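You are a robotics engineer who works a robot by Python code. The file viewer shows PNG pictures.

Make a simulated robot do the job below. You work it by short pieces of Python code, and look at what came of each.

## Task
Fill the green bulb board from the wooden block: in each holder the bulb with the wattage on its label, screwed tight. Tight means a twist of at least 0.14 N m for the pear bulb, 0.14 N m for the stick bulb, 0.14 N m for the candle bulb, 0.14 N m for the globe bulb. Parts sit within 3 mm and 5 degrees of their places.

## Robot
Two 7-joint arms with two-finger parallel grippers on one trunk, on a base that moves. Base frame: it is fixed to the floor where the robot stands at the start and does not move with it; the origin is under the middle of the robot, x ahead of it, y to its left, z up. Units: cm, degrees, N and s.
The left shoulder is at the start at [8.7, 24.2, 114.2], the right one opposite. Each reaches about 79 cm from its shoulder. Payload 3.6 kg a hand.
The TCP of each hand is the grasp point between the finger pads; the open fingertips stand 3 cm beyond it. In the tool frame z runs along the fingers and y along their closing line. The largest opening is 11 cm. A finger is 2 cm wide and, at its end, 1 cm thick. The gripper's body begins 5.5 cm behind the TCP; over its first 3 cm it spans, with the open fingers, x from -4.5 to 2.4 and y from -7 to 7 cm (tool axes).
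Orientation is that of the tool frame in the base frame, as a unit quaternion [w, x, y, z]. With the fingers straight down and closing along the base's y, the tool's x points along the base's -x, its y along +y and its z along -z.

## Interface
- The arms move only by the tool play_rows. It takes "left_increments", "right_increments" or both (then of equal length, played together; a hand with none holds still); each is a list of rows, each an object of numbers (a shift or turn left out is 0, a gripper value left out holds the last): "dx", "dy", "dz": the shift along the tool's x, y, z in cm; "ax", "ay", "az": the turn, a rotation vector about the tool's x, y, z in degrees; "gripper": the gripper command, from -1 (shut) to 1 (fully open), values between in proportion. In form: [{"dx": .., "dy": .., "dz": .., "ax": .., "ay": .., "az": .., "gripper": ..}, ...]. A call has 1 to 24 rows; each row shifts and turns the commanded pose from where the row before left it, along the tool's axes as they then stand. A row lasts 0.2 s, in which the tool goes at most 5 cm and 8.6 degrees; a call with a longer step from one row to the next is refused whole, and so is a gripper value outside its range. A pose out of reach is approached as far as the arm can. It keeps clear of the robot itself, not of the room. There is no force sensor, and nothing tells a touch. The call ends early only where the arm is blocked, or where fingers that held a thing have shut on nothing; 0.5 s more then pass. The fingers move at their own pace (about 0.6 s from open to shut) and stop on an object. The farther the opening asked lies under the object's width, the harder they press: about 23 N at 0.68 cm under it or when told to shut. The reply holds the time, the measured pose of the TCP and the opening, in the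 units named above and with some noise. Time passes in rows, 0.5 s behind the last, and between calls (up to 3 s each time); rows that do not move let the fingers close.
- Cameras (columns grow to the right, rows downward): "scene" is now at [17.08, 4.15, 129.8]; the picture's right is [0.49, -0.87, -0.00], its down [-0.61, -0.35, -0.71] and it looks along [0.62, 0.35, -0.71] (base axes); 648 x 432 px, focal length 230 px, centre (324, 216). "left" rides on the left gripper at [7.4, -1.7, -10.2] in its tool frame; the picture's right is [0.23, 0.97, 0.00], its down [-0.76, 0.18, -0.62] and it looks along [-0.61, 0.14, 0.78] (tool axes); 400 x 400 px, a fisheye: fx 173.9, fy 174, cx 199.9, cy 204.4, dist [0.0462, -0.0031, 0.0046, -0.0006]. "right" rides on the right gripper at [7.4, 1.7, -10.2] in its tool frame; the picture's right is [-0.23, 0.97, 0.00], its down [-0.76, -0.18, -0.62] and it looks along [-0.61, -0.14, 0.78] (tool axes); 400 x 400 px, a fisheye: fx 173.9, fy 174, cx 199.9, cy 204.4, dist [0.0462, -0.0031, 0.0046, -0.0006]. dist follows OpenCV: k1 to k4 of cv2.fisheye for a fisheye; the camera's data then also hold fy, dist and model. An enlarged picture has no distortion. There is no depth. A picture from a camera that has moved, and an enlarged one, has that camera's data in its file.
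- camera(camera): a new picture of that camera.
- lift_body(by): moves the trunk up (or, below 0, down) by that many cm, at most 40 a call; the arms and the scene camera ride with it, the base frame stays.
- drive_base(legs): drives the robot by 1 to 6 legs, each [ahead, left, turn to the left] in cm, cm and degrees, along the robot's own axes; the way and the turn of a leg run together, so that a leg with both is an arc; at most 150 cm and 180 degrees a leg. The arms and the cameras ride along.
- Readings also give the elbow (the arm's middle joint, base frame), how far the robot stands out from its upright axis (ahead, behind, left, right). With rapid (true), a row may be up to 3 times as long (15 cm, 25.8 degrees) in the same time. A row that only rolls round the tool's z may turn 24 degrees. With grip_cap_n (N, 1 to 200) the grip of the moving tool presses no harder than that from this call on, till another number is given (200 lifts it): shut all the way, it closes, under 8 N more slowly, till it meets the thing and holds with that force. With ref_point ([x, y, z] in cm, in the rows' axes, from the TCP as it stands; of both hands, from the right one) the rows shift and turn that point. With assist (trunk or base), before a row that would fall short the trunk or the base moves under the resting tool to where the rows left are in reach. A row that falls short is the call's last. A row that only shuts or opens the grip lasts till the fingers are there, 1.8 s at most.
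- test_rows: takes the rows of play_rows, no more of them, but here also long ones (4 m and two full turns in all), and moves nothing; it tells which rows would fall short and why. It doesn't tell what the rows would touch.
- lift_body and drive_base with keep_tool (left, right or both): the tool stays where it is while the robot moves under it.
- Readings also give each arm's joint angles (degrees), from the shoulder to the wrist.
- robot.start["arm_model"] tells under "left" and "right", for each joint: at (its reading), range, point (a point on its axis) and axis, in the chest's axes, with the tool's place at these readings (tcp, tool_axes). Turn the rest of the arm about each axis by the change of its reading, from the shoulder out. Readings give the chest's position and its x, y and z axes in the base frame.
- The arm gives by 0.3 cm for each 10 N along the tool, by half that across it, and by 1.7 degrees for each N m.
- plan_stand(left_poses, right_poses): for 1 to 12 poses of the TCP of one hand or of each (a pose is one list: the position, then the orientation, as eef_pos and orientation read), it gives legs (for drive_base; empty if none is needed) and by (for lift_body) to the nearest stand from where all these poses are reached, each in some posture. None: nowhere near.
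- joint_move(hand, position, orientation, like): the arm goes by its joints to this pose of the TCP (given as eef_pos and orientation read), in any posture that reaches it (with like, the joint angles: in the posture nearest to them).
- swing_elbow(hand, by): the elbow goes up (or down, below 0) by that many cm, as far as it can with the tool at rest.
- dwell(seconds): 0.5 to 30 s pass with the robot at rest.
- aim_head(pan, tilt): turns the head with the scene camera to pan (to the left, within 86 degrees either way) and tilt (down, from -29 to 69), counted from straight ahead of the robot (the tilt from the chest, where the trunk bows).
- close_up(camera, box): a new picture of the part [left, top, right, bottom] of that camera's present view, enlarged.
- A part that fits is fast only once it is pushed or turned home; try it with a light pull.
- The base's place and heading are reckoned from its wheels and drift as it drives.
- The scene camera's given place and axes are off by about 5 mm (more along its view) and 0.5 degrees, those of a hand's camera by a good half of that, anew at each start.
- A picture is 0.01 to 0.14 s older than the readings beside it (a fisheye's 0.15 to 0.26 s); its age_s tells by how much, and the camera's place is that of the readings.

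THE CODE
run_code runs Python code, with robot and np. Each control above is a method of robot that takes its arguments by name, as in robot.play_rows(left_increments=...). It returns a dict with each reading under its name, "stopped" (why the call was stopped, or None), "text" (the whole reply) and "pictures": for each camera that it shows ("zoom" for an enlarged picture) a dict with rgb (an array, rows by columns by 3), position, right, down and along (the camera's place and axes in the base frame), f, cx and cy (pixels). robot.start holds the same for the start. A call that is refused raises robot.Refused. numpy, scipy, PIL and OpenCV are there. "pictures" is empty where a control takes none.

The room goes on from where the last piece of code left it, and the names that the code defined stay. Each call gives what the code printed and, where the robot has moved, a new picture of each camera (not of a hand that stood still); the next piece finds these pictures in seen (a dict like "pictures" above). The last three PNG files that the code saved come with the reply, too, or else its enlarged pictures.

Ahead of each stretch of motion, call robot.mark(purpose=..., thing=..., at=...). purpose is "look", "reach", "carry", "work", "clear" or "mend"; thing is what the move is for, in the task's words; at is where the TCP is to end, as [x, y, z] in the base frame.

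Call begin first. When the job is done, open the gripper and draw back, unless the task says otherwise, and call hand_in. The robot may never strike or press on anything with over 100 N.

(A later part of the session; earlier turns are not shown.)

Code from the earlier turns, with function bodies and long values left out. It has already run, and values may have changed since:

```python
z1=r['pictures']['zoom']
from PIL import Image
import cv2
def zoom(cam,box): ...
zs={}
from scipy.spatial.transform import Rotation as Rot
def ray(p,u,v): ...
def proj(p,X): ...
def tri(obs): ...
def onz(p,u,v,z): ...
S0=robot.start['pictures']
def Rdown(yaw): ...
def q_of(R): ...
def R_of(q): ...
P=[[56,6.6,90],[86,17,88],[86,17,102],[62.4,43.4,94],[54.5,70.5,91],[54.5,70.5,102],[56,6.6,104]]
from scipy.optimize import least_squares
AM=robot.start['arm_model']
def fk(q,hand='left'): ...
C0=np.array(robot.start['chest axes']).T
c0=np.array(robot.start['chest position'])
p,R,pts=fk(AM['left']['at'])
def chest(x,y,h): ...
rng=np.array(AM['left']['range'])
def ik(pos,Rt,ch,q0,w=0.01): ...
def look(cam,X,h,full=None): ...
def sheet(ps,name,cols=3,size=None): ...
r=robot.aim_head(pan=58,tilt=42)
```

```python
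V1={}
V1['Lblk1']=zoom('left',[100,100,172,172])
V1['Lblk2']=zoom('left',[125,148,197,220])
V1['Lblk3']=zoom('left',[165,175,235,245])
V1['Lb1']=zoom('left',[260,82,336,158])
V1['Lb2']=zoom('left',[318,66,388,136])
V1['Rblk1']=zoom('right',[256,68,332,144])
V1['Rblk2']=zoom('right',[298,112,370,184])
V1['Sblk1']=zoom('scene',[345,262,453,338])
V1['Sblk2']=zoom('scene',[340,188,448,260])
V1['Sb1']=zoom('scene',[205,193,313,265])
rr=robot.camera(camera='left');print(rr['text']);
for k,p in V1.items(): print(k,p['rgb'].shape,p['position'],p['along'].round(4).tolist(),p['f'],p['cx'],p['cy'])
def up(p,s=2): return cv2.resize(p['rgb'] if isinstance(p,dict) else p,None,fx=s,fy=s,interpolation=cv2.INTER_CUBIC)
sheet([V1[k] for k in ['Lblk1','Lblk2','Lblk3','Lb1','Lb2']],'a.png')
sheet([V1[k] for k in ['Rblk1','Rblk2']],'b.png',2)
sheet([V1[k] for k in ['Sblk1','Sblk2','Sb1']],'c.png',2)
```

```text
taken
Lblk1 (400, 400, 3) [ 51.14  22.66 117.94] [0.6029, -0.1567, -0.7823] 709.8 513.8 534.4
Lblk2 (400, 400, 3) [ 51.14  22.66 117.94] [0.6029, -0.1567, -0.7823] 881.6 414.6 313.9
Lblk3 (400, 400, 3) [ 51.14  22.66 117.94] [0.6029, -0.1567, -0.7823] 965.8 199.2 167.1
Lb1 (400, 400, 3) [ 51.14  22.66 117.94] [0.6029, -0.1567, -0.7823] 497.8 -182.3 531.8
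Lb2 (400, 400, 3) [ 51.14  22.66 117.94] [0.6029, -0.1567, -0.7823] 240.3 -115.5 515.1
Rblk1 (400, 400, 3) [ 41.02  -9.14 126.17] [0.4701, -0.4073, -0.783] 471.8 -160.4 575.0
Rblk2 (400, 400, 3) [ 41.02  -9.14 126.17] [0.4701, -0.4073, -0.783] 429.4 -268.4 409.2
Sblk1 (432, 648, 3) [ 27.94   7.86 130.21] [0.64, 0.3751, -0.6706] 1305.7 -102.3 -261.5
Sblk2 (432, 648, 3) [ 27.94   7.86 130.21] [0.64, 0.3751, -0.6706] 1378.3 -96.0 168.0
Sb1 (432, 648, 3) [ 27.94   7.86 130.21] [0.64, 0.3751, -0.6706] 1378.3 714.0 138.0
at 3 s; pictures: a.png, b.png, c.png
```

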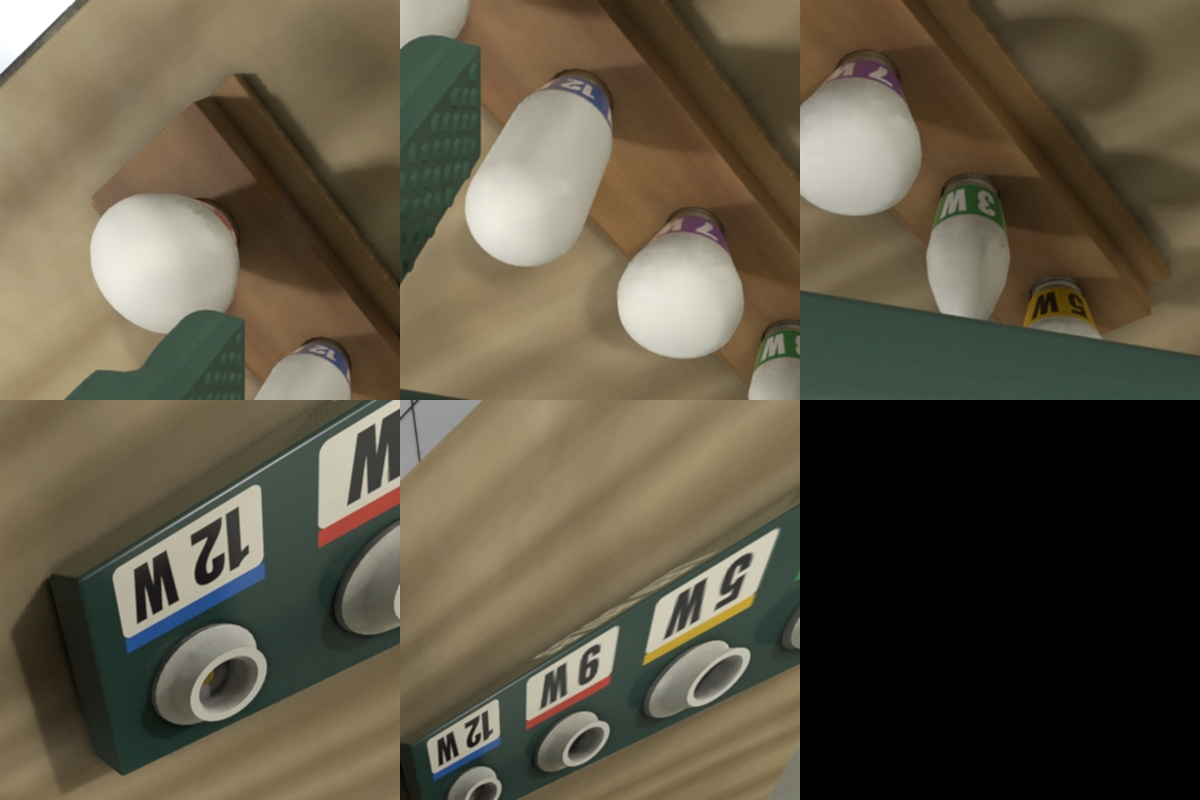

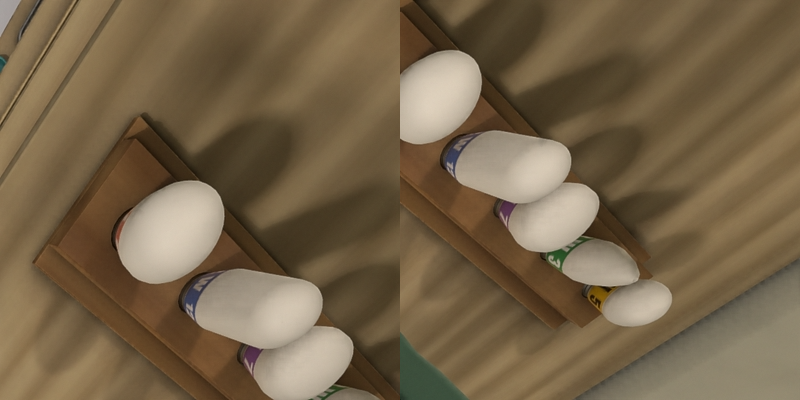

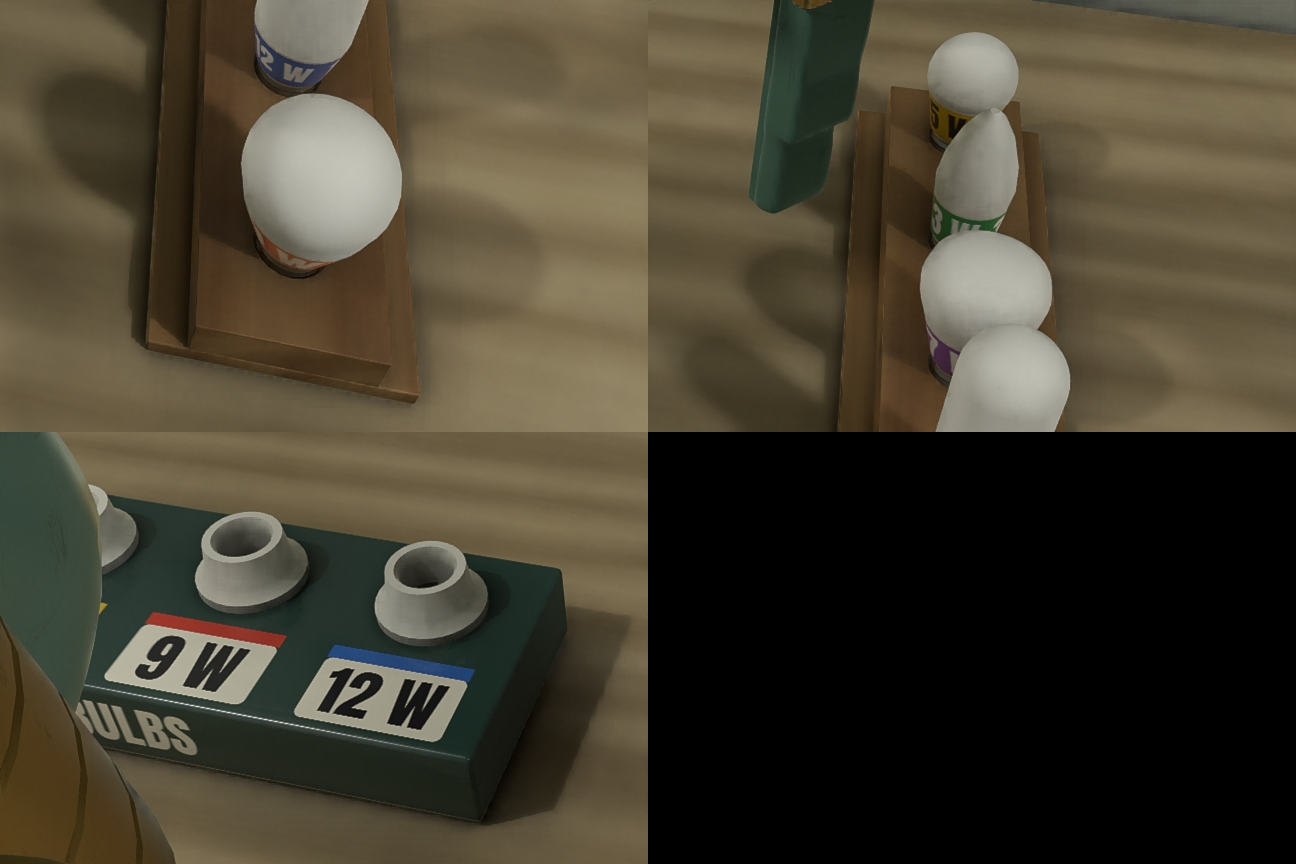

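```python
PIC={}
for k,c in dict(a='scene',b='scene',c='right',d='left',e='right',f='left',g='right',h='scene',i='scene',j='left',k='left',l='right').items():
    PIC[k]=dict(zs[k],cam=c,view=c+'0',stand=0)
PIC['z1']=dict(z1,cam='scene',view='scene0',stand=0)
for k,p in V1.items():
    c={'L':'left','R':'right','S':'scene'}[k[0]];PIC[k]=dict(p,cam=c,view=c+'1',stand=1)
OBS={
'T1':dict(a=(210,346),l=(162,68),f=(258,130),Lblk1=(196,102),Rblk1=(131,137),Sblk1=(196,328)),
'T2':dict(a=(386,372),l=(46,145),f=(152,139),Lblk1=(92,199),Rblk1=(56,247),Sblk1=(391,366)),
'T3':dict(b=(213,116),Sblk2=(243,87),Lblk3=(351,313),Rblk2=(252,274)),
'T4':dict(b=(353,130),Sblk2=(371,102),Rblk2=(182,327)),
'P1':dict(a=(164,367),Lblk1=(236,73),Rblk1=(140,116),Sblk1=(147,344),l=(187,51)),
'P2':dict(a=(412,405),Rblk1=(35,263),Sblk1=(419,396),l=(17,144)),
'P3':dict(b=(177,146),Sblk2=(211,111),Lblk3=(370,276),Rblk2=(250,256)),
'P4':dict(b=(374,166),Sblk2=(390,133),Rblk2=(157,329)),
'SBL':dict(h=(267,212),Sb1=(334,213),Lb1=(265,177),j=(185,217),g=(178,202)),
'SBR':dict(h=(433,236),Sb1=(475,238),Lb1=(129,253),j=(61,221),g=(86,238)),
'SRR':dict(h=(209,203),Sb1=(286,204),Lb1=(318,147),Lb2=(125,330),j=(226,215),g=(212,187)),
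'SRL':dict(Sb1=(153,180),Lb2=(210,285),j=(351,210),g=(318,146)),
'SYR':dict(Sb1=(107,172),Lb2=(242,265)),
'SYL':dict(i=(366,227),Lb2=(351,205)),
'SGR':dict(i=(314,219),k=(153,216)),
'H12':dict(h=(370,120),g=(152,262),Sb1=(425,136),Lb1=(228,284)),
'H9':dict(h=(152,89),g=(286,211),Sb1=(242,105),Lb2=(185,345.5),d=(152,246)),
'H5':dict(Lb2=(317,277),e=(340,319)),
'H3':dict(i=(265,110),k=(211,277)),
}
CAMS=['scene','left','right']
def corr(p,cal):
    A=np.stack([p['right'],p['down'],p['along']],1);m=cal['m'][p['cam']].copy()
    if p.get('view') in cal['v']: m=m+cal['v'][p['view']]
    pos=p['position']+A@m[:3];A=A@Rot.from_rotvec(np.radians(m[3:])).as_matrix()
    if p.get('stand',1)==0:
        s=cal['s'];Rz=Rot.from_euler('z',s[2],degrees=True).as_matrix();pos=Rz@pos+np.r_[s[:2],0];A=Rz@A
    return dict(p,position=pos,right=A[:,0],down=A[:,1],along=A[:,2])
def BA(verbose=True):
    names=list(OBS);views=sorted({PIC[k]['view'] for n in names for k in OBS[n]})
    used=sorted({k for n in names for k in OBS[n]})
    X0=np.array([tri([(PIC[k],*uv) for k,uv in OBS[n].items()])[0] for n in names])
    def unpack(x):
        cal=dict(m={c:x[6*i:6*i+6] for i,c in enumerate(CAMS)},s=x[18:21],v={v:x[21+6*i:27+6*i] for i,v in enumerate(views)})
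        return cal,dict(zip(names,x[21+6*len(views):].reshape(-1,3)))
    def f(x,rep=False):
        cal,X=unpack(x);res=[];cp={k:corr(PIC[k],cal) for k in used}
        for n in names:
            e=[]
            for k,uv in OBS[n].items():
                o,d=ray(cp[k],*uv);w=X[n]-o;c=np.cross(d,w/np.linalg.norm(w));res+=list(c/0.0012);e.append((k,round(float(np.linalg.norm(c)*np.linalg.norm(w)),2)))
            if rep: print(n,X[n],e)
        for g in 'TPSH':
            z=np.array([X[n][2] for n in names if n[0]==g]);res+=list((z-z.mean())/0.03)
        res+=list(cal['m']['scene']/[.35,.35,.6,.35,.35,.35])
        for c in CAMS[1:]: res+=list(cal['m'][c]/[.2,.2,.3,.2,.2,.2])
        res+=list(cal['s']/[.5,.5,.6])
        for v in views: res+=list(cal['v'][v]/[.04,.04,.04,.07,.07,.07])
        return np.array(res)
    s=least_squares(f,np.r_[np.zeros(21+6*len(views)),X0.ravel()],loss='soft_l1',f_scale=2)
    if verbose: f(s.x,True)
    cal,X=unpack(s.x);sd=unpack(np.sqrt(np.diag(np.linalg.inv(s.jac.T@s.jac))))
    print(s.cost,cal['m'],cal['s']);print('sd',sd[0]['m'],{k:sd[1][k] for k in ['T3','H12','H3']})
    return cal,X
CAL,LM=BA()
```

```text
T1 [51.85  8.17 82.02] [('a', 0.07), ('l', 0.46), ('f', 0.06), ('Lblk1', 0.05), ('Rblk1', 0.1), ('Sblk1', 0.06)]
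T2 [54.2   1.56 82.04] [('a', 0.09), ('l', 0.06), ('f', 0.07), ('Lblk1', 0.05), ('Rblk1', 0.05), ('Sblk1', 0.03)]
T3 [89.99 21.05 82.04] [('b', 0.05), ('Sblk2', 0.07), ('Lblk3', 0.04), ('Rblk2', 0.12)]
T4 [92.36 14.45 82.04] [('b', 0.02), ('Sblk2', 0.03), ('Rblk2', 0.03)]
P1 [51.43  9.71 80.13] [('a', 0.06), ('Lblk1', 0.05), ('Rblk1', 0.11), ('Sblk1', 0.11), ('l', 0.09)]
P2 [54.66  0.19 80.13] [('a', 0.04), ('Rblk1', 0.04), ('Sblk1', 0.03), ('l', 0.04)]
P3 [89.43 22.41 80.13] [('b', 0.09), ('Sblk2', 0.07), ('Lblk3', 0.04), ('Rblk2', 0.09)]
P4 [92.77 13.06 80.14] [('b', 0.09), ('Sblk2', 0.04), ('Rblk2', 0.1)]
SBL [58.74 45.85 84.42] [('h', 0.07), ('Sb1', 0.04), ('Lb1', 0.03), ('j', 0.07), ('g', 0.08)]
SBR [60.77 39.05 84.42] [('h', 0.04), ('Sb1', 0.03), ('Lb1', 0.04), ('j', 0.04), ('g', 0.03)]
SRR [58.   48.14 84.42] [('h', 0.05), ('Sb1', 0.06), ('Lb1', 0.03), ('Lb2', 0.06), ('j', 0.07), ('g', 0.02)]
SRL [56.08 55.04 84.41] [('Sb1', 0.08), ('Lb2', 0.04), ('j', 0.03), ('g', 0.02)]
SYR [55.23 57.3  84.42] [('Sb1', 0.04), ('Lb2', 0.01)]
SYL [53.19 64.13 84.42] [('i', 0.03), ('Lb2', 0.01)]
SGR [52.58 66.53 84.42] [('i', 0.07), ('k', 0.03)]
H12 [63.19 43.61 86.78] [('h', 0.07), ('g', 0.12), ('Sb1', 0.06), ('Lb1', 0.05)]
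H9 [60.49 52.82 86.76] [('h', 0.09), ('g', 0.07), ('Sb1', 0.05), ('Lb2', 0.06), ('d', 0.29)]
H5 [57.56 62.   86.77] [('Lb2', 0.01), ('e', 0.04)]
H3 [55.02 71.31 86.77] [('i', 0.09), ('k', 0.04)]
53.74923804273422 {'scene': array([ 0.7 , -0.2 , -0.77, -0.03,  0.1 ,  0.13]), 'left': array([-0.08, -0.16,  0.15,  0.15,  0.1 , -0.06]), 'right': array([ 0.07,  0.08,  0.06, -0.06,  0.01,  0.08])} [0.02 0.07 0.24]
sd {'scene': array([0.19, 0.2 , 0.21, 0.16, 0.15, 0.13]), 'left': array([0.19, 0.16, 0.22, 0.13, 0.15, 0.13]), 'right': array([0.16, 0.17, 0.21, 0.17, 0.14, 0.14])} {'T3': array([0.51, 0.23, 0.4 ]), 'H12': array([0.29, 0.33, 0.37]), 'H3': array([0.3 , 0.57, 0.38])}
at 3 s; pictures: none, as the robot has not moved
```

```python
del OBS['T1']['l']; del OBS['H9']['d']
CAL,LM=BA(False)
from scipy.ndimage import map_coordinates, gaussian_filter
def CP(k): return corr(PIC[k],CAL)
def whiteness(rgb):
    a=rgb.astype(float);return gaussian_filter(a[...,2],0.8)
def sph_outline(p,c,r,n=72):
    w=np.array(c)-p['position'];d=np.linalg.norm(w);w/=d
    e1=np.array([0,0,1.])-w*w[2];e1/=np.linalg.norm(e1);e2=np.cross(w,e1)
    t=np.linspace(-np.pi,np.pi,n,endpoint=False);s=r/d
    D=w*np.sqrt(1-s*s)+s*(np.outer(np.cos(t),e1)+np.outer(np.sin(t),e2))
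    return p['position']+D*d,t
def edge_search(img,uv,nrm,L,sign=-1,thr=2):
    s=np.arange(-L,L+.01,.25);out=[]
    for a,n in zip(uv,nrm):
        pts=a+np.outer(s,n)
        if pts.min()<1 or pts[:,0].max()>img.shape[1]-2 or pts[:,1].max()>img.shape[0]-2: continue
        v=map_coordinates(img,[pts[:,1]-.5,pts[:,0]-.5],order=1);g=gaussian_filter(np.gradient(v)*4,2)
        g=np.abs(g) if sign==0 else g*sign;i=g.argmax()
        if g[i]>thr and 0<i<len(s)-1: out.append(pts[i])
    return np.array(out).reshape(-1,2)
def rays(p,uv):
    d=np.outer((uv[:,0]-p['cx'])/p['f'],p['right'])+np.outer((uv[:,1]-p['cy'])/p['f'],p['down'])+p['along']
    return d/np.linalg.norm(d,axis=1,keepdims=True)
def draw(p,uvs,col=(255,0,0),img=None):
    im=(p['rgb'].copy() if img is None else img)
    for u,v in uvs:
        if abs(u)<5000 and abs(v)<5000: cv2.circle(im,(int((u-.5)*16),int((v-.5)*16)),14,col,-1,cv2.LINE_AA,4)
    return im
def fit_sphere(ps,c,r,span=100,Ls=(25,10,4),fixr=False,fixz=False):
    x=np.r_[c,r];x0=x.copy()
    for L in Ls:
        E=[]
        for p in ps:
            X,t=sph_outline(p,x[:3],x[3]);X2,_=sph_outline(p,x[:3],x[3]+.05);m=np.abs(t)<np.radians(span)
            uv=proj(p,X[m]);n=proj(p,X2[m])-uv;n/=np.linalg.norm(n,axis=1,keepdims=True)
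            E.append(edge_search(whiteness(p['rgb']),uv,n,L,thr=4))
        def f(x): return np.concatenate([np.linalg.norm(np.cross(rays(p,e),x[:3]-p['position']),axis=1)-x[3] for p,e in zip(ps,E)])
        free=[0,1]+([] if fixz else [2])+([] if fixr else [3])
        def g(y):
            z=x.copy();z[free]=y;return f(z)
        x[free]=least_squares(g,x[free],loss='cauchy',f_scale=.008*L).x
    return x,np.median(np.abs(f(x))),[draw(p,e,img=draw(p,proj(p,sph_outline(p,x[:3],x[3])[0]),(0,255,0))) for p,e in zip(ps,E)]
ims=[]
for n,ks,c,r0 in [('pear',['Lblk1','Rblk1','Sblk1','a','l'],[56.9,6.2,87],2.8),('stick',['Lblk2','Rblk1','Sblk2'],[64.5,8.7,90],1.9),('globe',['Rblk2','Sblk2','b'],[87.3,16.4,86.3],2.3)]:
    x,e,im=fit_sphere([CP(k) for k in ks],c,r0,span=90);print(n,x,e);ims+=im[:3]
print('candle tip',tri([(CP('Sblk2'),994-648,110),(CP('Rblk2'),239,277),(CP('b'),326,109)]))
sheet(ims,'a.png')
```

```text
27.40355449983667 {'scene': array([ 0.68, -0.23, -0.76, -0.03,  0.11,  0.12]), 'left': array([-0.06, -0.15,  0.15,  0.18,  0.09, -0.11]), 'right': array([ 0.04,  0.06,  0.05, -0.04,  0.03,  0.13])} [0.02 0.05 0.25]
sd {'scene': array([0.19, 0.2 , 0.21, 0.16, 0.16, 0.13]), 'left': array([0.18, 0.16, 0.22, 0.13, 0.15, 0.13]), 'right': array([0.16, 0.17, 0.21, 0.17, 0.14, 0.14])} {'T3': array([0.51, 0.22, 0.4 ]), 'H12': array([0.28, 0.33, 0.38]), 'H3': array([0.3 , 0.58, 0.38])}
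pear [56.8   6.19 87.51  2.77] 0.016941045105089536
stick [64.38  8.75 91.2   1.99] 0.018900593147050726
globe [87.56 16.52 86.4   2.27] 0.0157934577820269
candle tip (array([79.3 , 13.89, 91.15]), [0.02, 0.07, 0.07])
at 3 s; pictures: a.png
```

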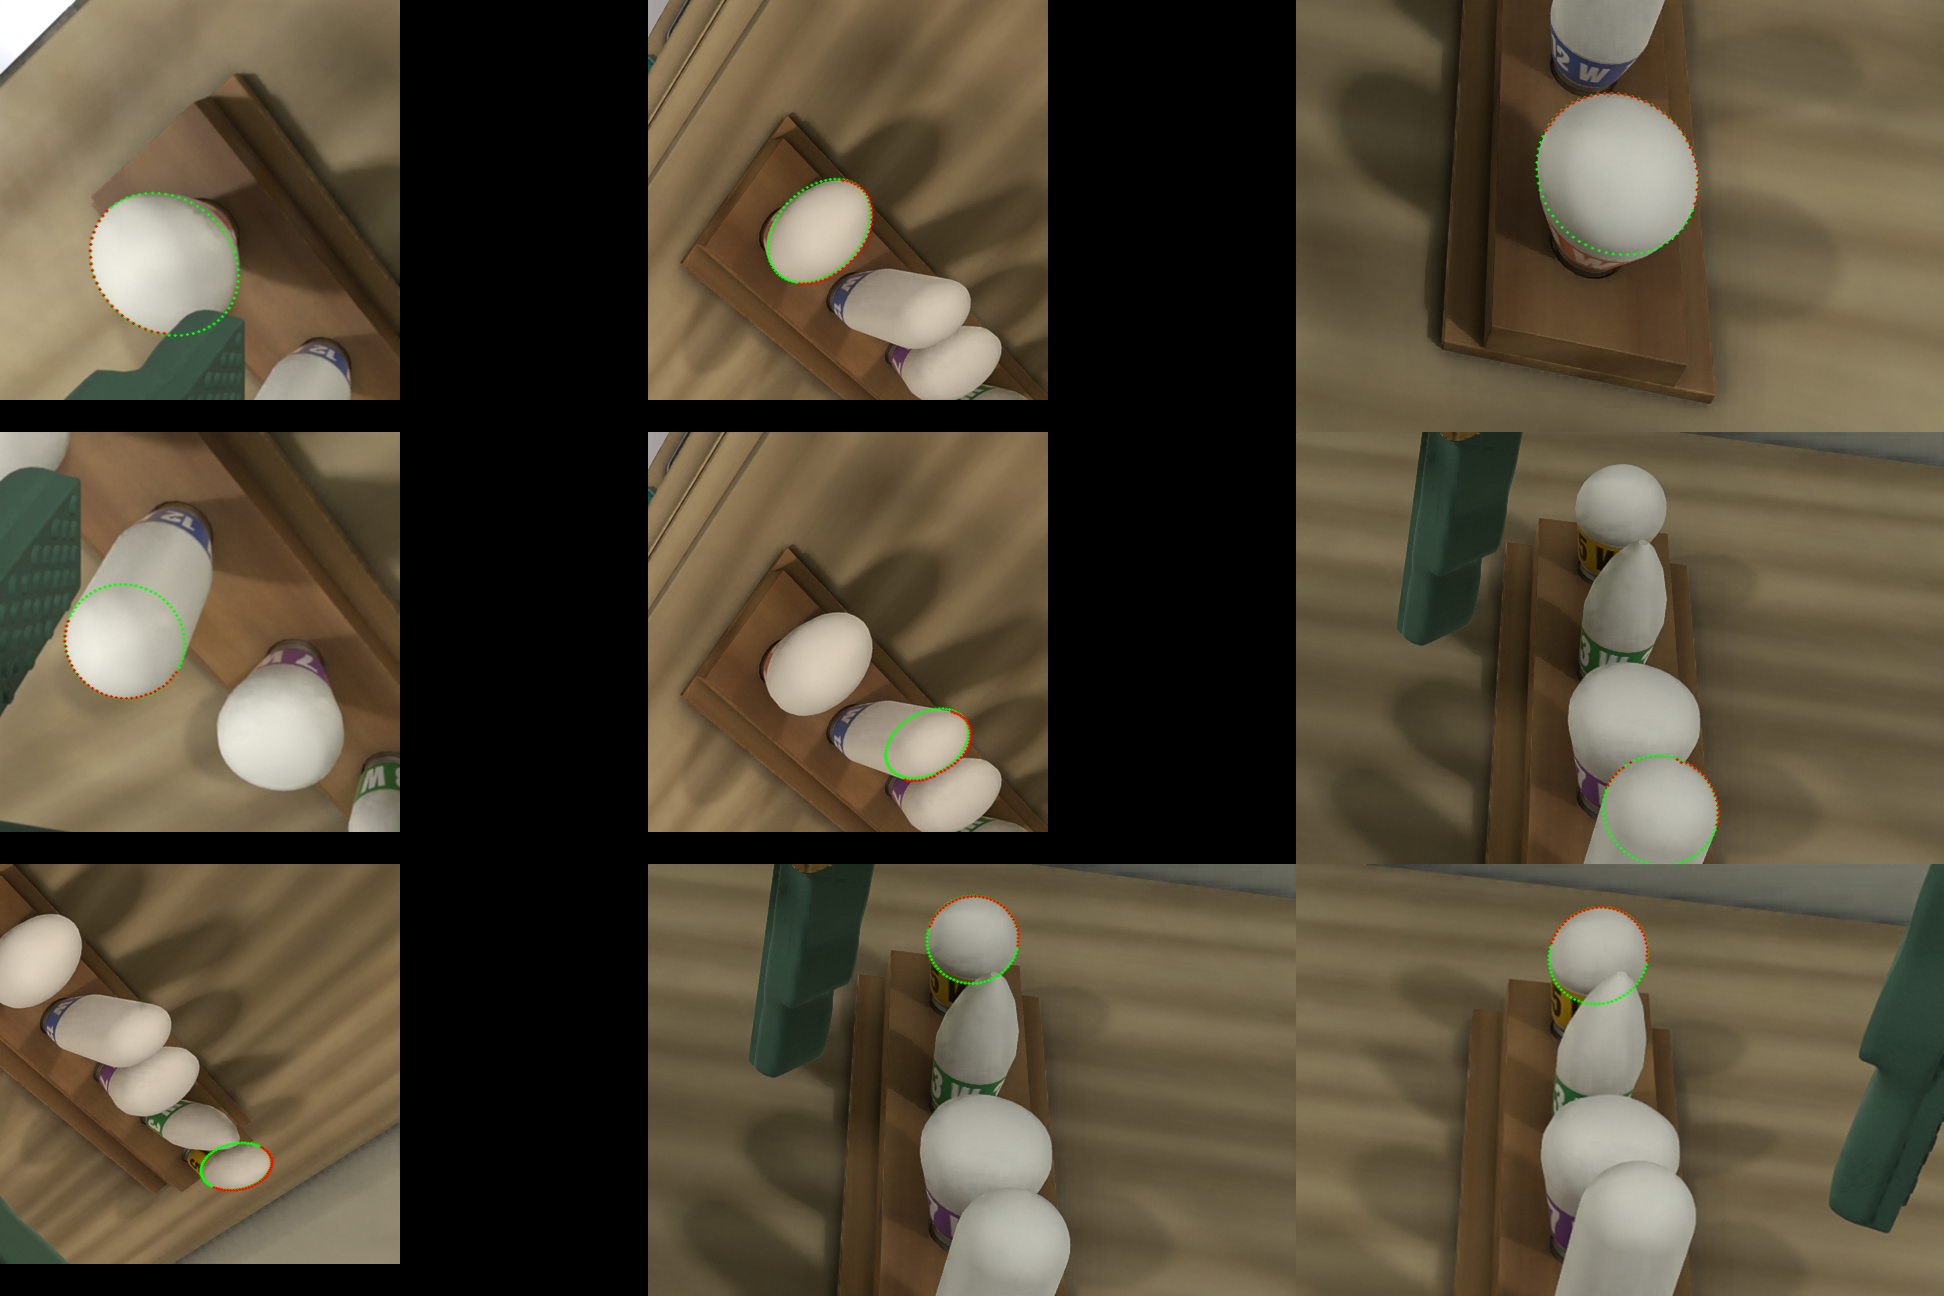

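```python
FG={}
FG['a11']=zoom('left',[74,146,146,218]);FG['b11']=zoom('left',[242,176,314,248])
def pose(r,hand='left'): return np.array(r[hand+'_eef_pos']),R_of(r[hand+'_orientation'])
print(rr.keys())
p0,R0=pose(r)
pl=r['pictures'].get('left',FG['a11'])
print(R0.inv().apply(pl['position']-p0),[R0.inv().apply(pl[k]).round(4).tolist() for k in ['right','down','along']])
p00,R00=pose(robot.start);pl=S0['left']
print(R00.inv().apply(pl['position']-p00),[R00.inv().apply(pl[k]).round(4).tolist() for k in ['right','down','along']])
ims=[]
for k,s in [('a11',-1),('b11',1)]:
    pts=[[x,s*5.51,z] for x in(-1,0,1) for z in np.arange(-5,3.1,.5)]
    p=corr(dict(FG[k],cam='left'),CAL)
    ims.append(up(draw(p,proj(p,p0+R0.apply(pts)))))
sheet(ims,'a.png',2)
```

```text
dict_keys(['stopped', 'text', 'taken', 'pictures'])
[  7.15  -1.73 -10.09] [[0.2257, 0.9743, 0.001], [-0.762, 0.1771, -0.6229], [-0.607, 0.1399, 0.7823]]
[  7.38  -1.67 -10.24] [[0.2277, 0.9738, 0.0006], [-0.7619, 0.1785, -0.6226], [-0.6064, 0.1414, 0.7825]]
at 3 s; pictures: a.png
```

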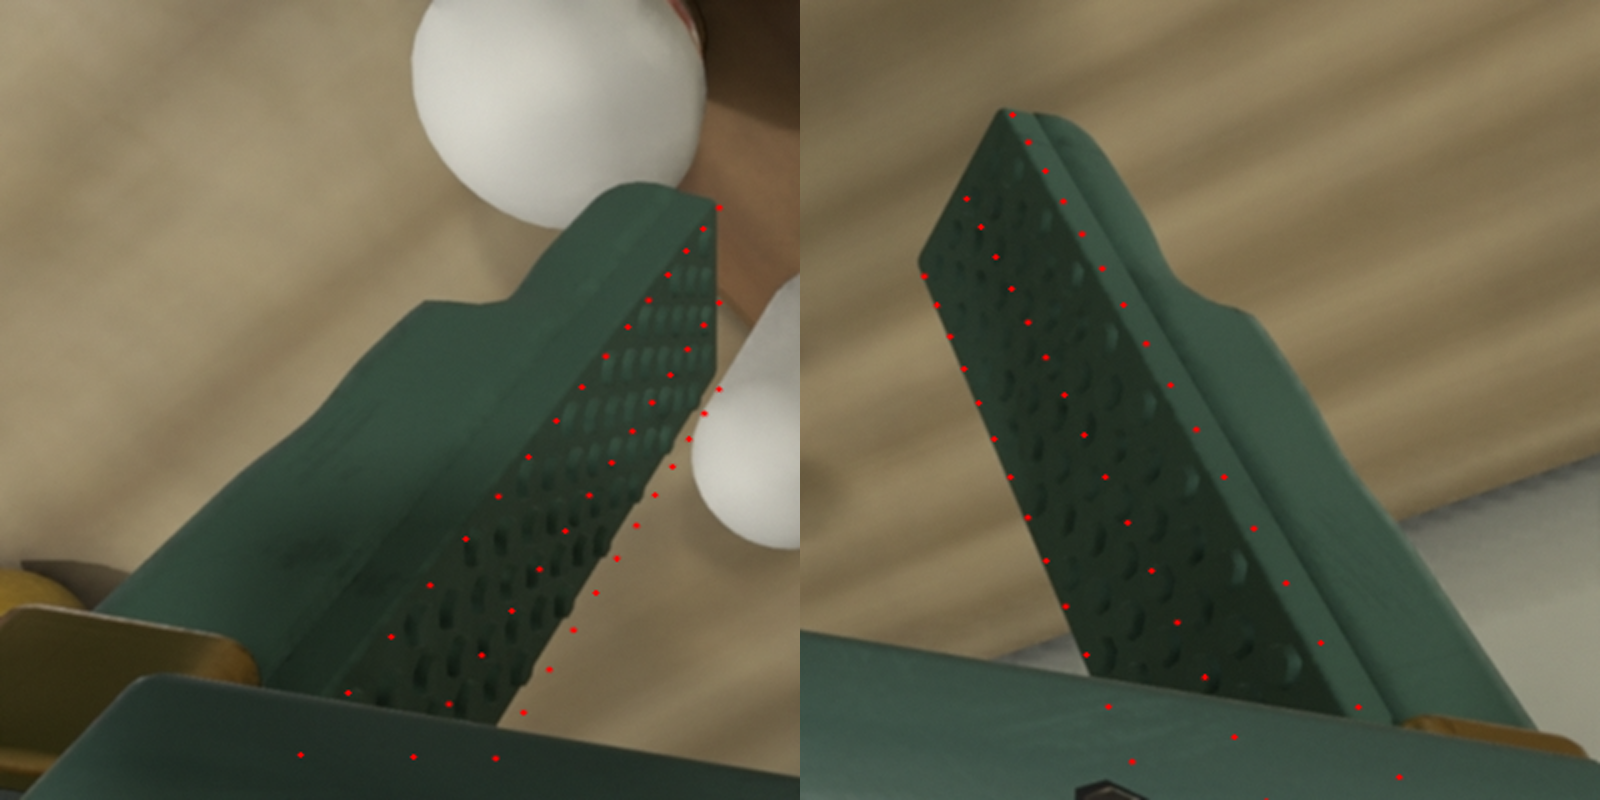

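```python
az=np.radians(13.1);el=np.arcsin(0.7824)
M_right=np.array([np.sin(az),np.cos(az),0]);M_along=np.array([-np.cos(az)*np.cos(el),np.sin(az)*np.cos(el),np.sin(el)]);M_down=np.cross(M_along,M_right)
MA=np.stack([M_right,M_down,M_along],1);MP=np.array([7.38,-1.69,-10.23]);print(MA.T.round(4).tolist())
def tool_of(p):
    A=np.stack([p['right'],p['down'],p['along']],1);R=Rot.from_matrix(A@MA.T);return p['position']-R.apply(MP),R
def intool(p): return dict(p,position=MP,right=M_right,down=M_down,along=M_along,cam='left',view=None,stand=1)
def yaw_of(R):
    y=R.apply([0,1,0]);return np.degrees(np.arctan2(-y[0],y[1]))
print(tool_of(FG['a11'])[0],p0)
for i in range(3): print(robot.camera(camera='left')['pictures']['left']['position'])
FOBS=[('a11',(358,101.5),(1,-5.51,3)),('a11',(358,186),(-1,-5.51,3)),('b11',(101.5,54),(1,5.51,3)),('b11',(58.5,131),(-1,5.51,3))]
for cal in [dict(CAL,m={'left':np.zeros(6)}),CAL]:
    print([onz(corr(intool(FG[k]),cal),*uv,3) for k,uv,X in FOBS])
# motion helpers: commanded pose is tracked here
CMD={'p':tool_of(FG['a11'])[0],'R':tool_of(FG['a11'])[1]}
def rows_from(poses,start=None):
    p,R=start or (CMD['p'],CMD['R']);rows=[]
    for ps in poses:
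        q,Q=np.array(ps[0],float),ps[1]
        d=R.inv().apply(q-p);a=np.degrees((R.inv()*Q).as_rotvec())
        row={k:round(float(v),4) for k,v in zip(['dx','dy','dz','ax','ay','az'],np.r_[d,a]) if abs(v)>5e-5}
        if len(ps)>2 and ps[2] is not None: row['gripper']=float(ps[2])
        rows.append(row or {'dz':0.0});p,R=q,Q
    return rows
def G(w): return float(np.clip(w/11*2-1,-1,1))
def ease(n):
    v=np.ones(n)
    if n>=4: v[0]=.6;v[-1]=.45
    if n>=7: v[-2]=.8
    return np.cumsum(v)/v.sum()
def line(p1,yaw1,g=None,step=4.,astep=8.3,yaw0=None,p_0=None):
    p_0=CMD['p'] if p_0 is None else np.array(p_0,float);y0=yaw_of(CMD['R']) if yaw0 is None else yaw0;p1=np.array(p1,float)
    n=1
    while np.diff(np.r_[0,ease(n)]).max()*max(np.linalg.norm(p1-p_0)/step,abs(yaw1-y0)/astep)>1: n+=1
    return [(p_0+(p1-p_0)*s,Rdown(y0+(yaw1-y0)*s),g) for s in ease(n)]
ps=line([56.8,6.2,97.5],14,G(8))
t=robot.test_rows(left_increments=rows_from(ps+[([56.8,6.2,88.3],Rdown(14))]));print(len(ps),t['text'],t.keys())
```

```text
[[0.2267, 0.974, 0.0], [-0.762, 0.1773, -0.6228], [-0.6066, 0.1412, 0.7824]]
[ 58.46  20.73 107.71] [ 58.28  20.89 107.85]
[ 51.14  22.66 117.94]
[ 51.14  22.66 117.94]
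[ 51.14  22.66 117.94]
[array([ 1.06, -5.53,  3.  ]), array([-0.83, -5.53,  3.  ]), array([1.04, 5.71, 3.  ]), array([-0.91,  5.68,  3.  ])]
[array([ 1.21, -5.52,  3.  ]), array([-0.65, -5.52,  3.  ]), array([1.22, 5.53, 3.  ]), array([-0.69,  5.5 ,  3.  ])]
6 every row is in reach dict_keys(['stopped', 'text', 'every row is in reach', 'pictures'])
at 3 s; pictures: scene
```

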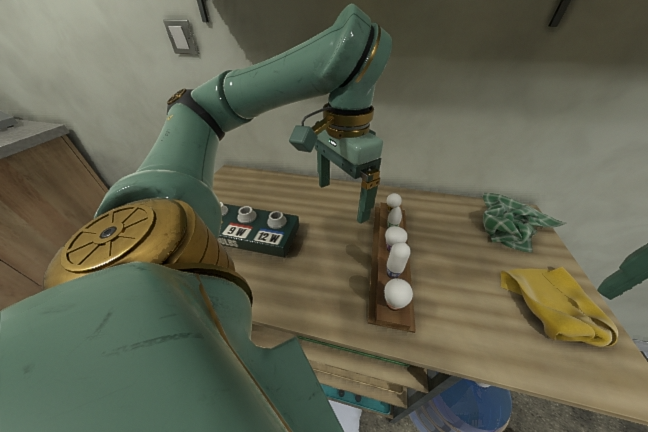

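```python
CMD.update(p=np.array([58.32,20.89,107.82]),R=Rdown(-27.6))
LOG=[]
def play(poses,**kw):
    r=robot.play_rows(left_increments=rows_from(poses),**kw)
    CMD.update(p=np.array(poses[-1][0],float),R=poses[-1][1])
    p,R=pose(r);LOG.append((dict(CMD),{k:v for k,v in r.items() if k!='pictures'}))
    print('t',r['time'],'stopped',r['stopped'],'pos',p,'err',p-CMD['p'],'roterr',np.degrees((R*CMD['R'].inv()).as_rotvec()),'yaw %.1f'%yaw_of(R),'w',r['left_grip_width'],'q',r['left_joint angles'],'base',r['robot x, y, heading'],'chest',r['chest position'])
    if r['stopped']: print(r['text'])
    global last;last=r
    return r
robot.mark(purpose='reach',thing='pear bulb (9 W)',at=[56.8,6.2,88.3])
r=play(line([56.8,6.2,96.5],14,G(8)))
print(r['text'])
pl=robot.camera(camera='left')['pictures']['left'];print(tool_of(pl)[0],np.degrees((tool_of(pl)[1]*CMD['R'].inv()).as_rotvec()))
```

```text
t 5.0 stopped None pos [56.84  6.18 96.34] err [ 0.04 -0.02 -0.16] roterr [ 0.14 -0.21 -0.11] yaw 13.9 w 8.0 q [98.0, 50.3, -84.4, 126.4, 128.9, -115.4, 156.0] base [11.76, 8.34, -27.7] chest [17.87, 4.82, 114.33]
time: 5.0
left_eef_pos: [56.84, 6.18, 96.34]
left_orientation: [0.002, -0.121, 0.993, 0.001]
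left_grip_width: 8.0
left_joint angles: [98.0, 50.3, -84.4, 126.4, 128.9, -115.4, 156.0]
left_elbow: [60.75, 34.62, 113.63]
right_eef_pos: [46.68, -14.08, 116.02]
right_orientation: [-0.002, 0.24, 0.971, 0.0]
right_grip_width: 11.0
right_joint angles: [135.7, 18.5, -92.3, 98.4, -94.1, 115.0, -137.8]
right_elbow: [27.24, -35.43, 131.51]
left joints allow a turn about the tool's z of: [360.0, -20.0]
trunk travel left (down, up): [-25.8, 50.5]
robot x, y, heading: [11.76, 8.34, -27.7]
stands out: [46.9, 30.6, 52.8, 36.9]
chest position: [17.87, 4.82, 114.33]
chest axes: [[0.8698, -0.4561, -0.188], [0.4644, 0.8856, 0.0], [0.1665, -0.0873, 0.9822]]
head pan, tilt: [58.0, 42.1]
[56.92  6.21 96.37] [ 0.27 -0.19 -0.02]
at 5 s; pictures: scene, left
```

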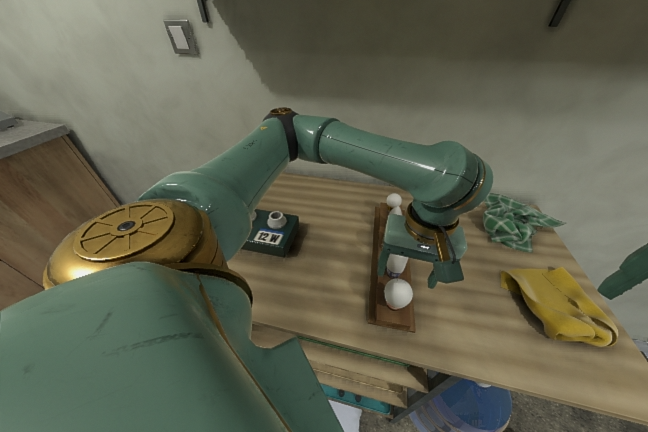

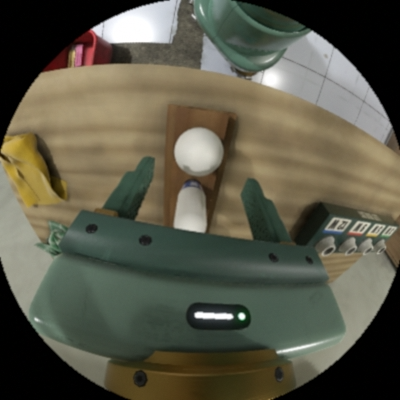

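```python
def reg(name,p,cam,view):
    p=dict(p,cam=cam,view=view,stand=1)
    if cam=='left':
        pt,Rt=tool_of(p);pr,Rr=pose(last)
        Rm=Rot.concatenate([Rt,Rr]).mean();pm=.25*pt+.75*pr
        A=Rm.as_matrix()@MA
        p.update(position=pm+Rm.apply(MP),right=A[:,0],down=A[:,1],along=A[:,2],tool=(pm,Rm))
    PIC[name]=p;return p
reg('L2a',zoom('left',[160,98,242,180]),'left','left2')
reg('L2b',zoom('left',[296,196,368,268]),'left','left2')
FG['a8']=zoom('left',[100,146,170,216]);FG['b8']=zoom('left',[222,170,292,240])
reg('S2a',zoom('scene',[350,250,458,330]),'scene','scene1')
reg('R2a',zoom('right',[262,66,338,142]),'right','right1')
print(PIC['S2a']['position'],PIC['R2a']['position'])
sheet([up(PIC['L2a']),up(PIC['L2b'])],'a.png',2)
sheet([up(FG['a8']),up(FG['b8'])],'b.png',2)
pt,Rt=pose(last)
pts=pt+Rt.apply([[x,s*4,z] for x in(-1,1) for s in (-1,1) for z in np.arange(-2,3.1,.5)])
sheet([up(draw(CP(k),proj(CP(k),pts))) for k in ['S2a','R2a']],'c.png',2)
```

```text
[ 27.94   7.84 130.21] [ 41.02  -9.14 126.17]
at 5 s; pictures: a.png, b.png
```

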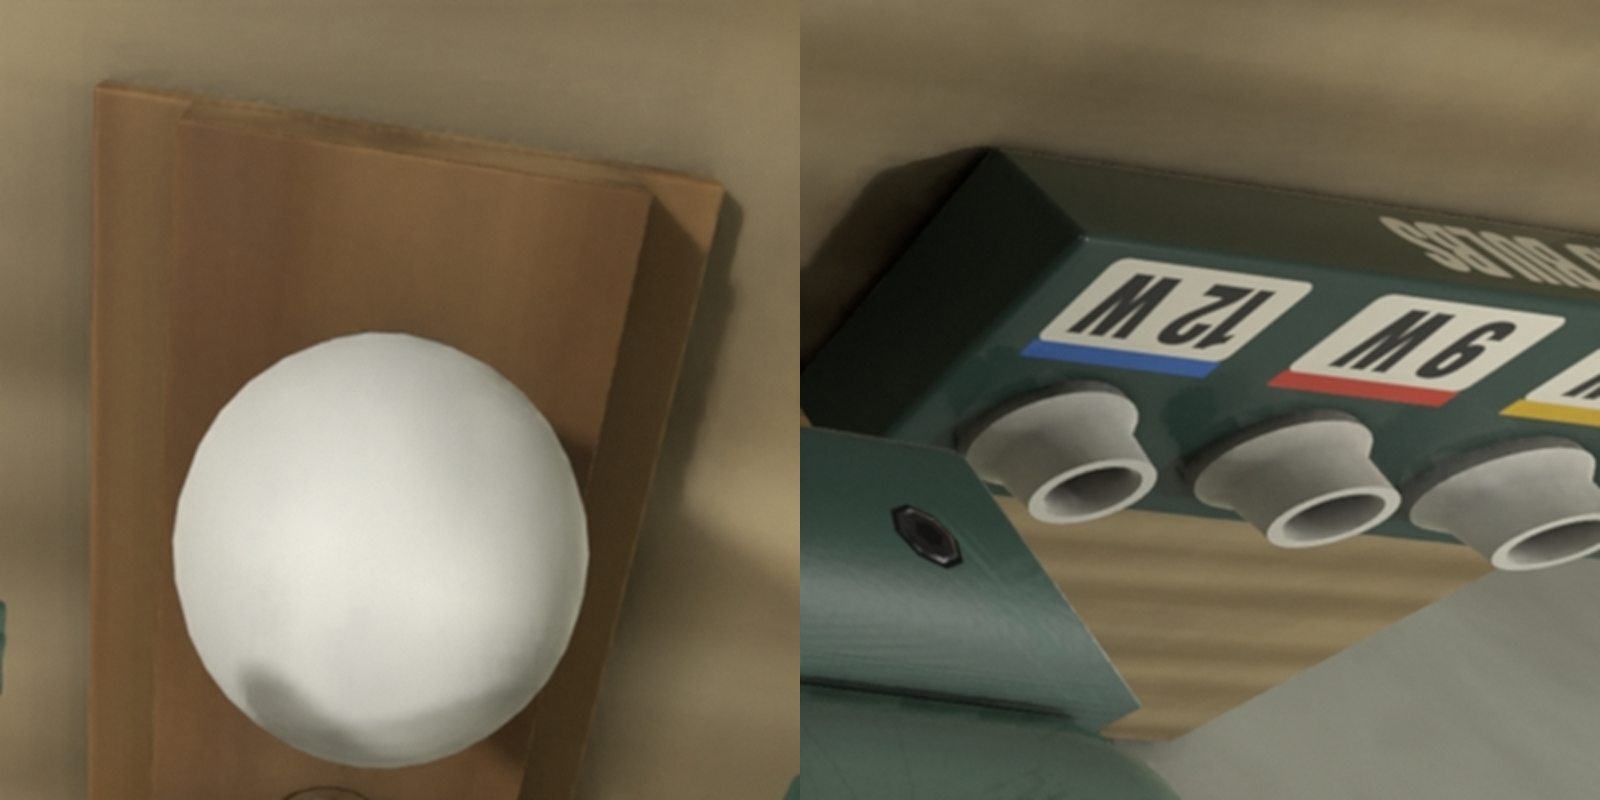

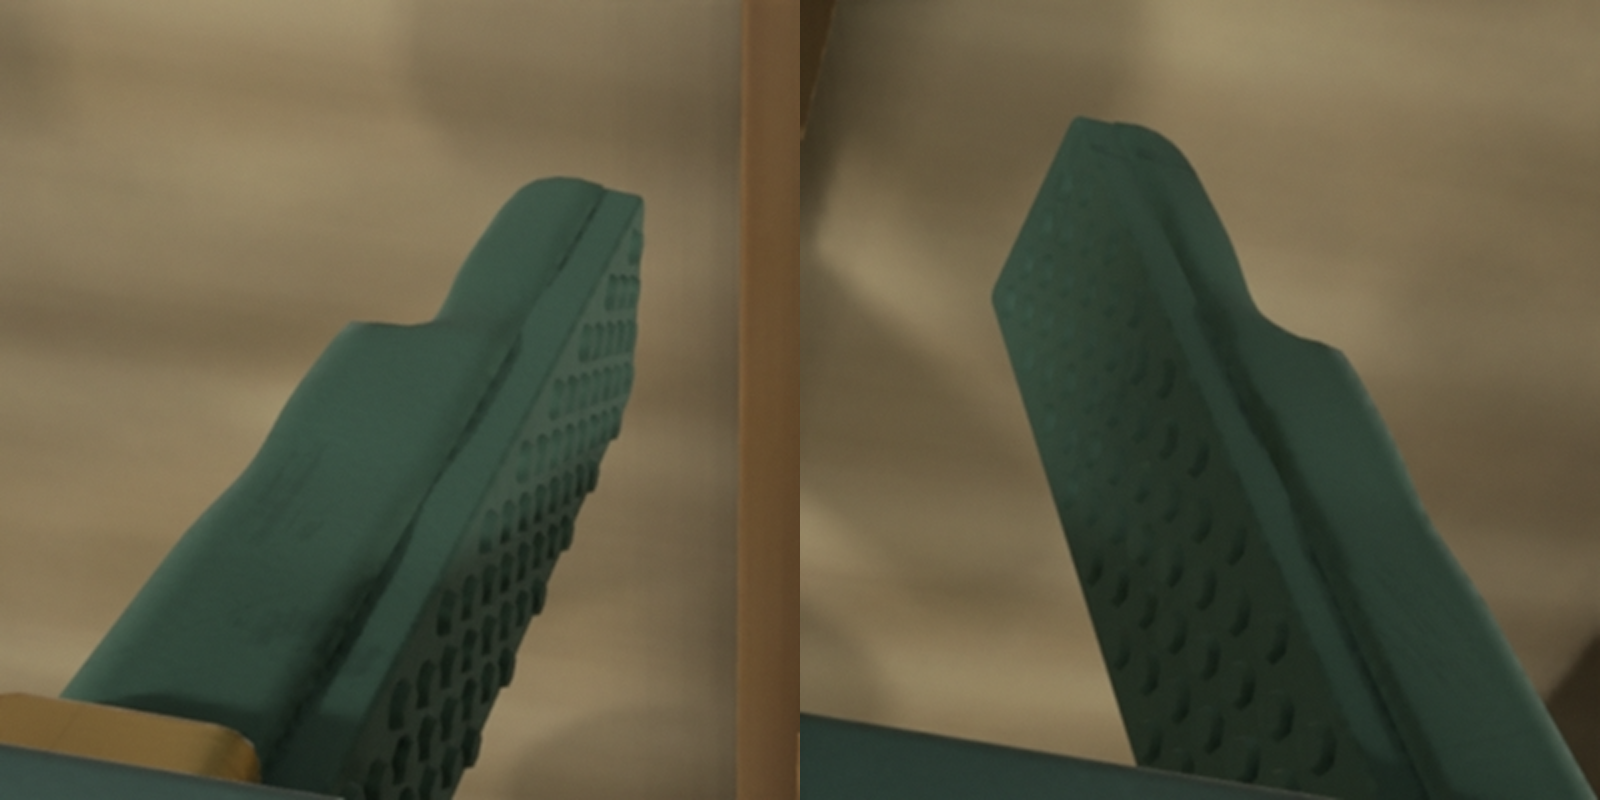

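```python
for k in ['Lblk1','Lblk2','Lblk3','Lb1','Lb2']:
    pm=np.array([58.34,20.86,107.82]);Rm=Rdown(-27.58);A=Rm.as_matrix()@MA
    PIC[k].update(position=pm+Rm.apply(MP),right=A[:,0],down=A[:,1],along=A[:,2])
def add(pic,s=2,off=(0,0),**kw):
    for n,uv in kw.items(): OBS.setdefault(n,{})[pic]=((uv[0]-off[0])/s,(uv[1]-off[1])/s)
add('L2a',P2=(96,88),P1=(724,186),T2=(180,122),T1=(652,195))
add('L2b',off=(800,0),SBR=(1020,356),SBL=(1206,377),SRR=(1267,385),SRL=(1444,407),SYR=(1500,413),H12=(1092,489),H9=(1333,516))
FOBS+=[('a8',(322,98),(1,-4,3)),('a8',(316,193),(-1,-4,3)),('b8',(138.5,58),(1,4,3)),('b8',(96,149),(-1,4,3))]
def sph_center_px(k,c,r,span=90):
    p=CP(k);x,e,im=fit_sphere([p],c,r,span=span,Ls=(12,5,3),fixr=True);return tuple(proj(p,x[:3])[0])
OBS['cpear']={k:sph_center_px(k,[56.8,6.19,87.5],2.77,100) for k in ['Lblk1','Rblk1','Sblk1','a','L2a']}
def BA(verbose=True,show=('T3','H12','H3')):
    names=list(OBS);views=sorted({PIC[k]['view'] for n in names for k in OBS[n]})
    used=sorted({k for n in names for k in OBS[n]})
    X0=np.array([tri([(PIC[k],*uv) for k,uv in OBS[n].items()])[0] for n in names])
    def unpack(x):
        cal=dict(m={c:x[6*i:6*i+6] for i,c in enumerate(CAMS)},s=x[18:21],fg=x[21:25],v={v:x[25+6*i:31+6*i] for i,v in enumerate(views)})
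        return cal,dict(zip(names,x[25+6*len(views):].reshape(-1,3)))
    def f(x,rep=False):
        cal,X=unpack(x);res=[];cp={k:corr(PIC[k],cal) for k in used}
        for n in names:
            e=[]
            for k,uv in OBS[n].items():
                o,d=ray(cp[k],*uv);w=X[n]-o;c=np.cross(d,w/np.linalg.norm(w));res+=list(c/0.0012);e.append((k,round(float(np.linalg.norm(c)*np.linalg.norm(w)),2)))
            if rep: print(n,X[n],max(e,key=lambda a:a[1]))
        fg=cal['fg']
        for k,uv,Xf in FOBS:
            o,d=ray(corr(intool(FG[k]),cal),*uv)
            w=np.array([Xf[0]*(1+fg[0])+fg[3],Xf[1]+np.sign(Xf[1])*fg[1],Xf[2]+fg[2]])-o;res+=list(np.cross(d,w/np.linalg.norm(w))/0.0015)
        res+=list(fg/[.06,.1,.1,.03])
        for g in 'TPSH':
            z=np.array([X[n][2] for n in names if n[0]==g]);res+=list((z-z.mean())/0.03)
        res+=list(cal['m']['scene']/[.35,.35,.6,.35,.35,.35])
        for c in CAMS[1:]: res+=list(cal['m'][c]/[.2,.2,.3,.2,.2,.2])
        res+=list(cal['s']/[.5,.5,.6])
        for v in views: res+=list(cal['v'][v]/([.05]*3+[.08]*3 if v[0]=='l' else [.1]*3+[.1]*3))
        return np.array(res)
    s=least_squares(f,np.r_[np.zeros(25+6*len(views)),X0.ravel()],loss='soft_l1',f_scale=2,max_nfev=15)
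    if verbose: f(s.x,True)
    cal,X=unpack(s.x);sd=unpack(np.sqrt(np.diag(np.linalg.inv(s.jac.T@s.jac))))
    print(s.cost,cal['m'],cal['s'],cal['fg']);print('sd',sd[0]['m']['left'],{k:sd[1][k] for k in show});print({k:v for k,v in cal['v'].items() if k[0]=='l'})
    return cal,X
CAL,LM=BA(show=['cpear','H9'])
sheet([up(draw(CP(k),proj(CP(k),pts))) for k in ['S2a','R2a']],'d.png',2)
```

```text
T1 [52.1   8.28 81.63] ('Rblk1', 0.21)
T2 [54.44  1.58 81.63] ('a', 0.08)
T3 [90.54 21.39 81.63] ('b', 0.11)
T4 [93.06 14.73 81.63] ('b', 0.06)
P1 [51.62  9.77 79.61] ('Rblk1', 0.11)
P2 [54.94  0.16 79.6 ] ('a', 0.07)
P3 [90.09 22.79 79.6 ] ('Sblk2', 0.1)
P4 [93.67 13.36 79.59] ('b', 0.14)
SBL [58.65 46.01 84.35] ('h', 0.1)
SBR [60.75 39.23 84.34] ('h', 0.09)
SRR [57.92 48.31 84.36] ('h', 0.08)
SRL [55.91 55.16 84.37] ('L2b', 0.12)
SYR [55.1  57.49 84.36] ('Sb1', 0.03)
SYL [53.02 64.32 84.36] ('i', 0.06)
SGR [52.33 66.49 84.37] ('i', 0.08)
H12 [63.1  43.77 86.78] ('g', 0.1)
H9 [60.37 53.   86.78] ('L2b', 0.1)
H5 [57.41 62.27 86.69] ('e', 0.03)
H3 [54.7  71.19 86.83] ('i', 0.06)
cpear [57.07  6.23 87.16] ('Rblk1', 0.1)
74.12671459085976 {'scene': array([ 0.57, -0.11, -0.77,  0.07,  0.1 , -0.01]), 'left': array([-0.14, -0.07,  0.48,  0.12,  0.18, -0.15]), 'right': array([-0.07,  0.1 ,  0.04, -0.19,  0.12,  0.04])} [-0.13  0.06  0.32] [-0.05  0.02  0.19  0.01]
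sd [0.04 0.09 0.14 0.13 0.13 0.09] {'cpear': array([0.1 , 0.06, 0.21]), 'H9': array([0.13, 0.21, 0.22])}
{'left0': array([ 0.02, -0.01,  0.  ,  0.01,  0.02,  0.  ]), 'left1': array([ 0.01, -0.09, -0.01,  0.06,  0.3 , -0.14]), 'left2': array([ 0.05,  0.06,  0.04, -0.06, -0.07,  0.44])}
at 5 s; pictures: none, as the robot has not moved
```

```python
print(PIC['L2a']['age_s'])
last=robot.dwell(seconds=0.5);print(last['text'])
n=zoom('left',[160,98,242,180]);print(n['age_s'],tool_of(n)[0],np.degrees((tool_of(n)[1]*CMD['R'].inv()).as_rotvec()))
def shift(a,b,mode=cv2.MOTION_EUCLIDEAN,mask=None):
    ga=cv2.cvtColor(a['rgb'],cv2.COLOR_RGB2GRAY).astype(np.float32);gb=cv2.cvtColor(b['rgb'],cv2.COLOR_RGB2GRAY).astype(np.float32)
    cc,W=cv2.findTransformECC(ga,gb,np.eye(2,3,dtype=np.float32),mode,(3,200,1e-7),mask,3)
    c=np.array([ga.shape[1]/2,ga.shape[0]/2,1]);return round(cc,4),W@c-c[:2],round(float(np.degrees(np.arctan2(W[1,0],W[0,0]))),3)
print(shift(PIC['L2a'],n));n2=zoom('left',[296,196,368,268]);print(shift(PIC['L2b'],n2))
print(shift(PIC['Sb1'],zoom('scene',[205,193,313,265]),mask=np.pad(np.ones((432,300),np.uint8),((0,0),(348,0)))), shift(PIC['Sblk1'],zoom('scene',[345,262,453,338]),mask=np.pad(np.ones((232,648),np.uint8),((200,0),(0,0)))))
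import os;print(os.listdir('.'))
```

```text
0.208
time: 5.5
left_eef_pos: [56.85, 6.19, 96.34]
left_orientation: [0.002, -0.121, 0.993, 0.0]
left_grip_width: 8.0
left_joint angles: [97.9, 50.4, -84.2, 126.5, 128.7, -115.3, 155.8]
left_elbow: [60.96, 34.81, 113.36]
right_eef_pos: [46.68, -14.09, 116.01]
right_orientation: [-0.002, 0.24, 0.971, 0.0]
right_grip_width: 11.0
right_joint angles: [135.7, 18.5, -92.3, 98.4, -94.1, 115.0, -137.8]
right_elbow: [27.35, -35.44, 131.5]
trunk travel left (down, up): [-25.8, 50.5]
robot x, y, heading: [11.76, 8.34, -27.7]
stands out: [46.9, 30.6, 52.8, 36.9]
chest position: [17.88, 4.82, 114.32]
chest axes: [[0.8698, -0.4563, -0.188], [0.4646, 0.8855, -0.0001], [0.1665, -0.0872, 0.9822]]
head pan, tilt: [58.0, 42.1]
0.22 [56.97  6.14 96.31] [ 0.06 -0.34 -0.15]
(0.9967, array([10.92,  7.41]), 0.325)
(0.9847, array([0.1 , 8.84]), 0.686)
(0.9912, array([0.02, 0.02]), -0.024) (0.9523, array([ 0.26, -0.11]), -0.119)
['now.json', '.link', 'left0.png', '.new', 'a.png', '.mark', 'c.png', '.shown', 'd.png', 'right0.png', 'scene0.png', 'printed.txt', 'pics', 'b.png']
at 6 s; pictures: scene, 051_zoom.png, 052_zoom.png, 053_zoom.png
```

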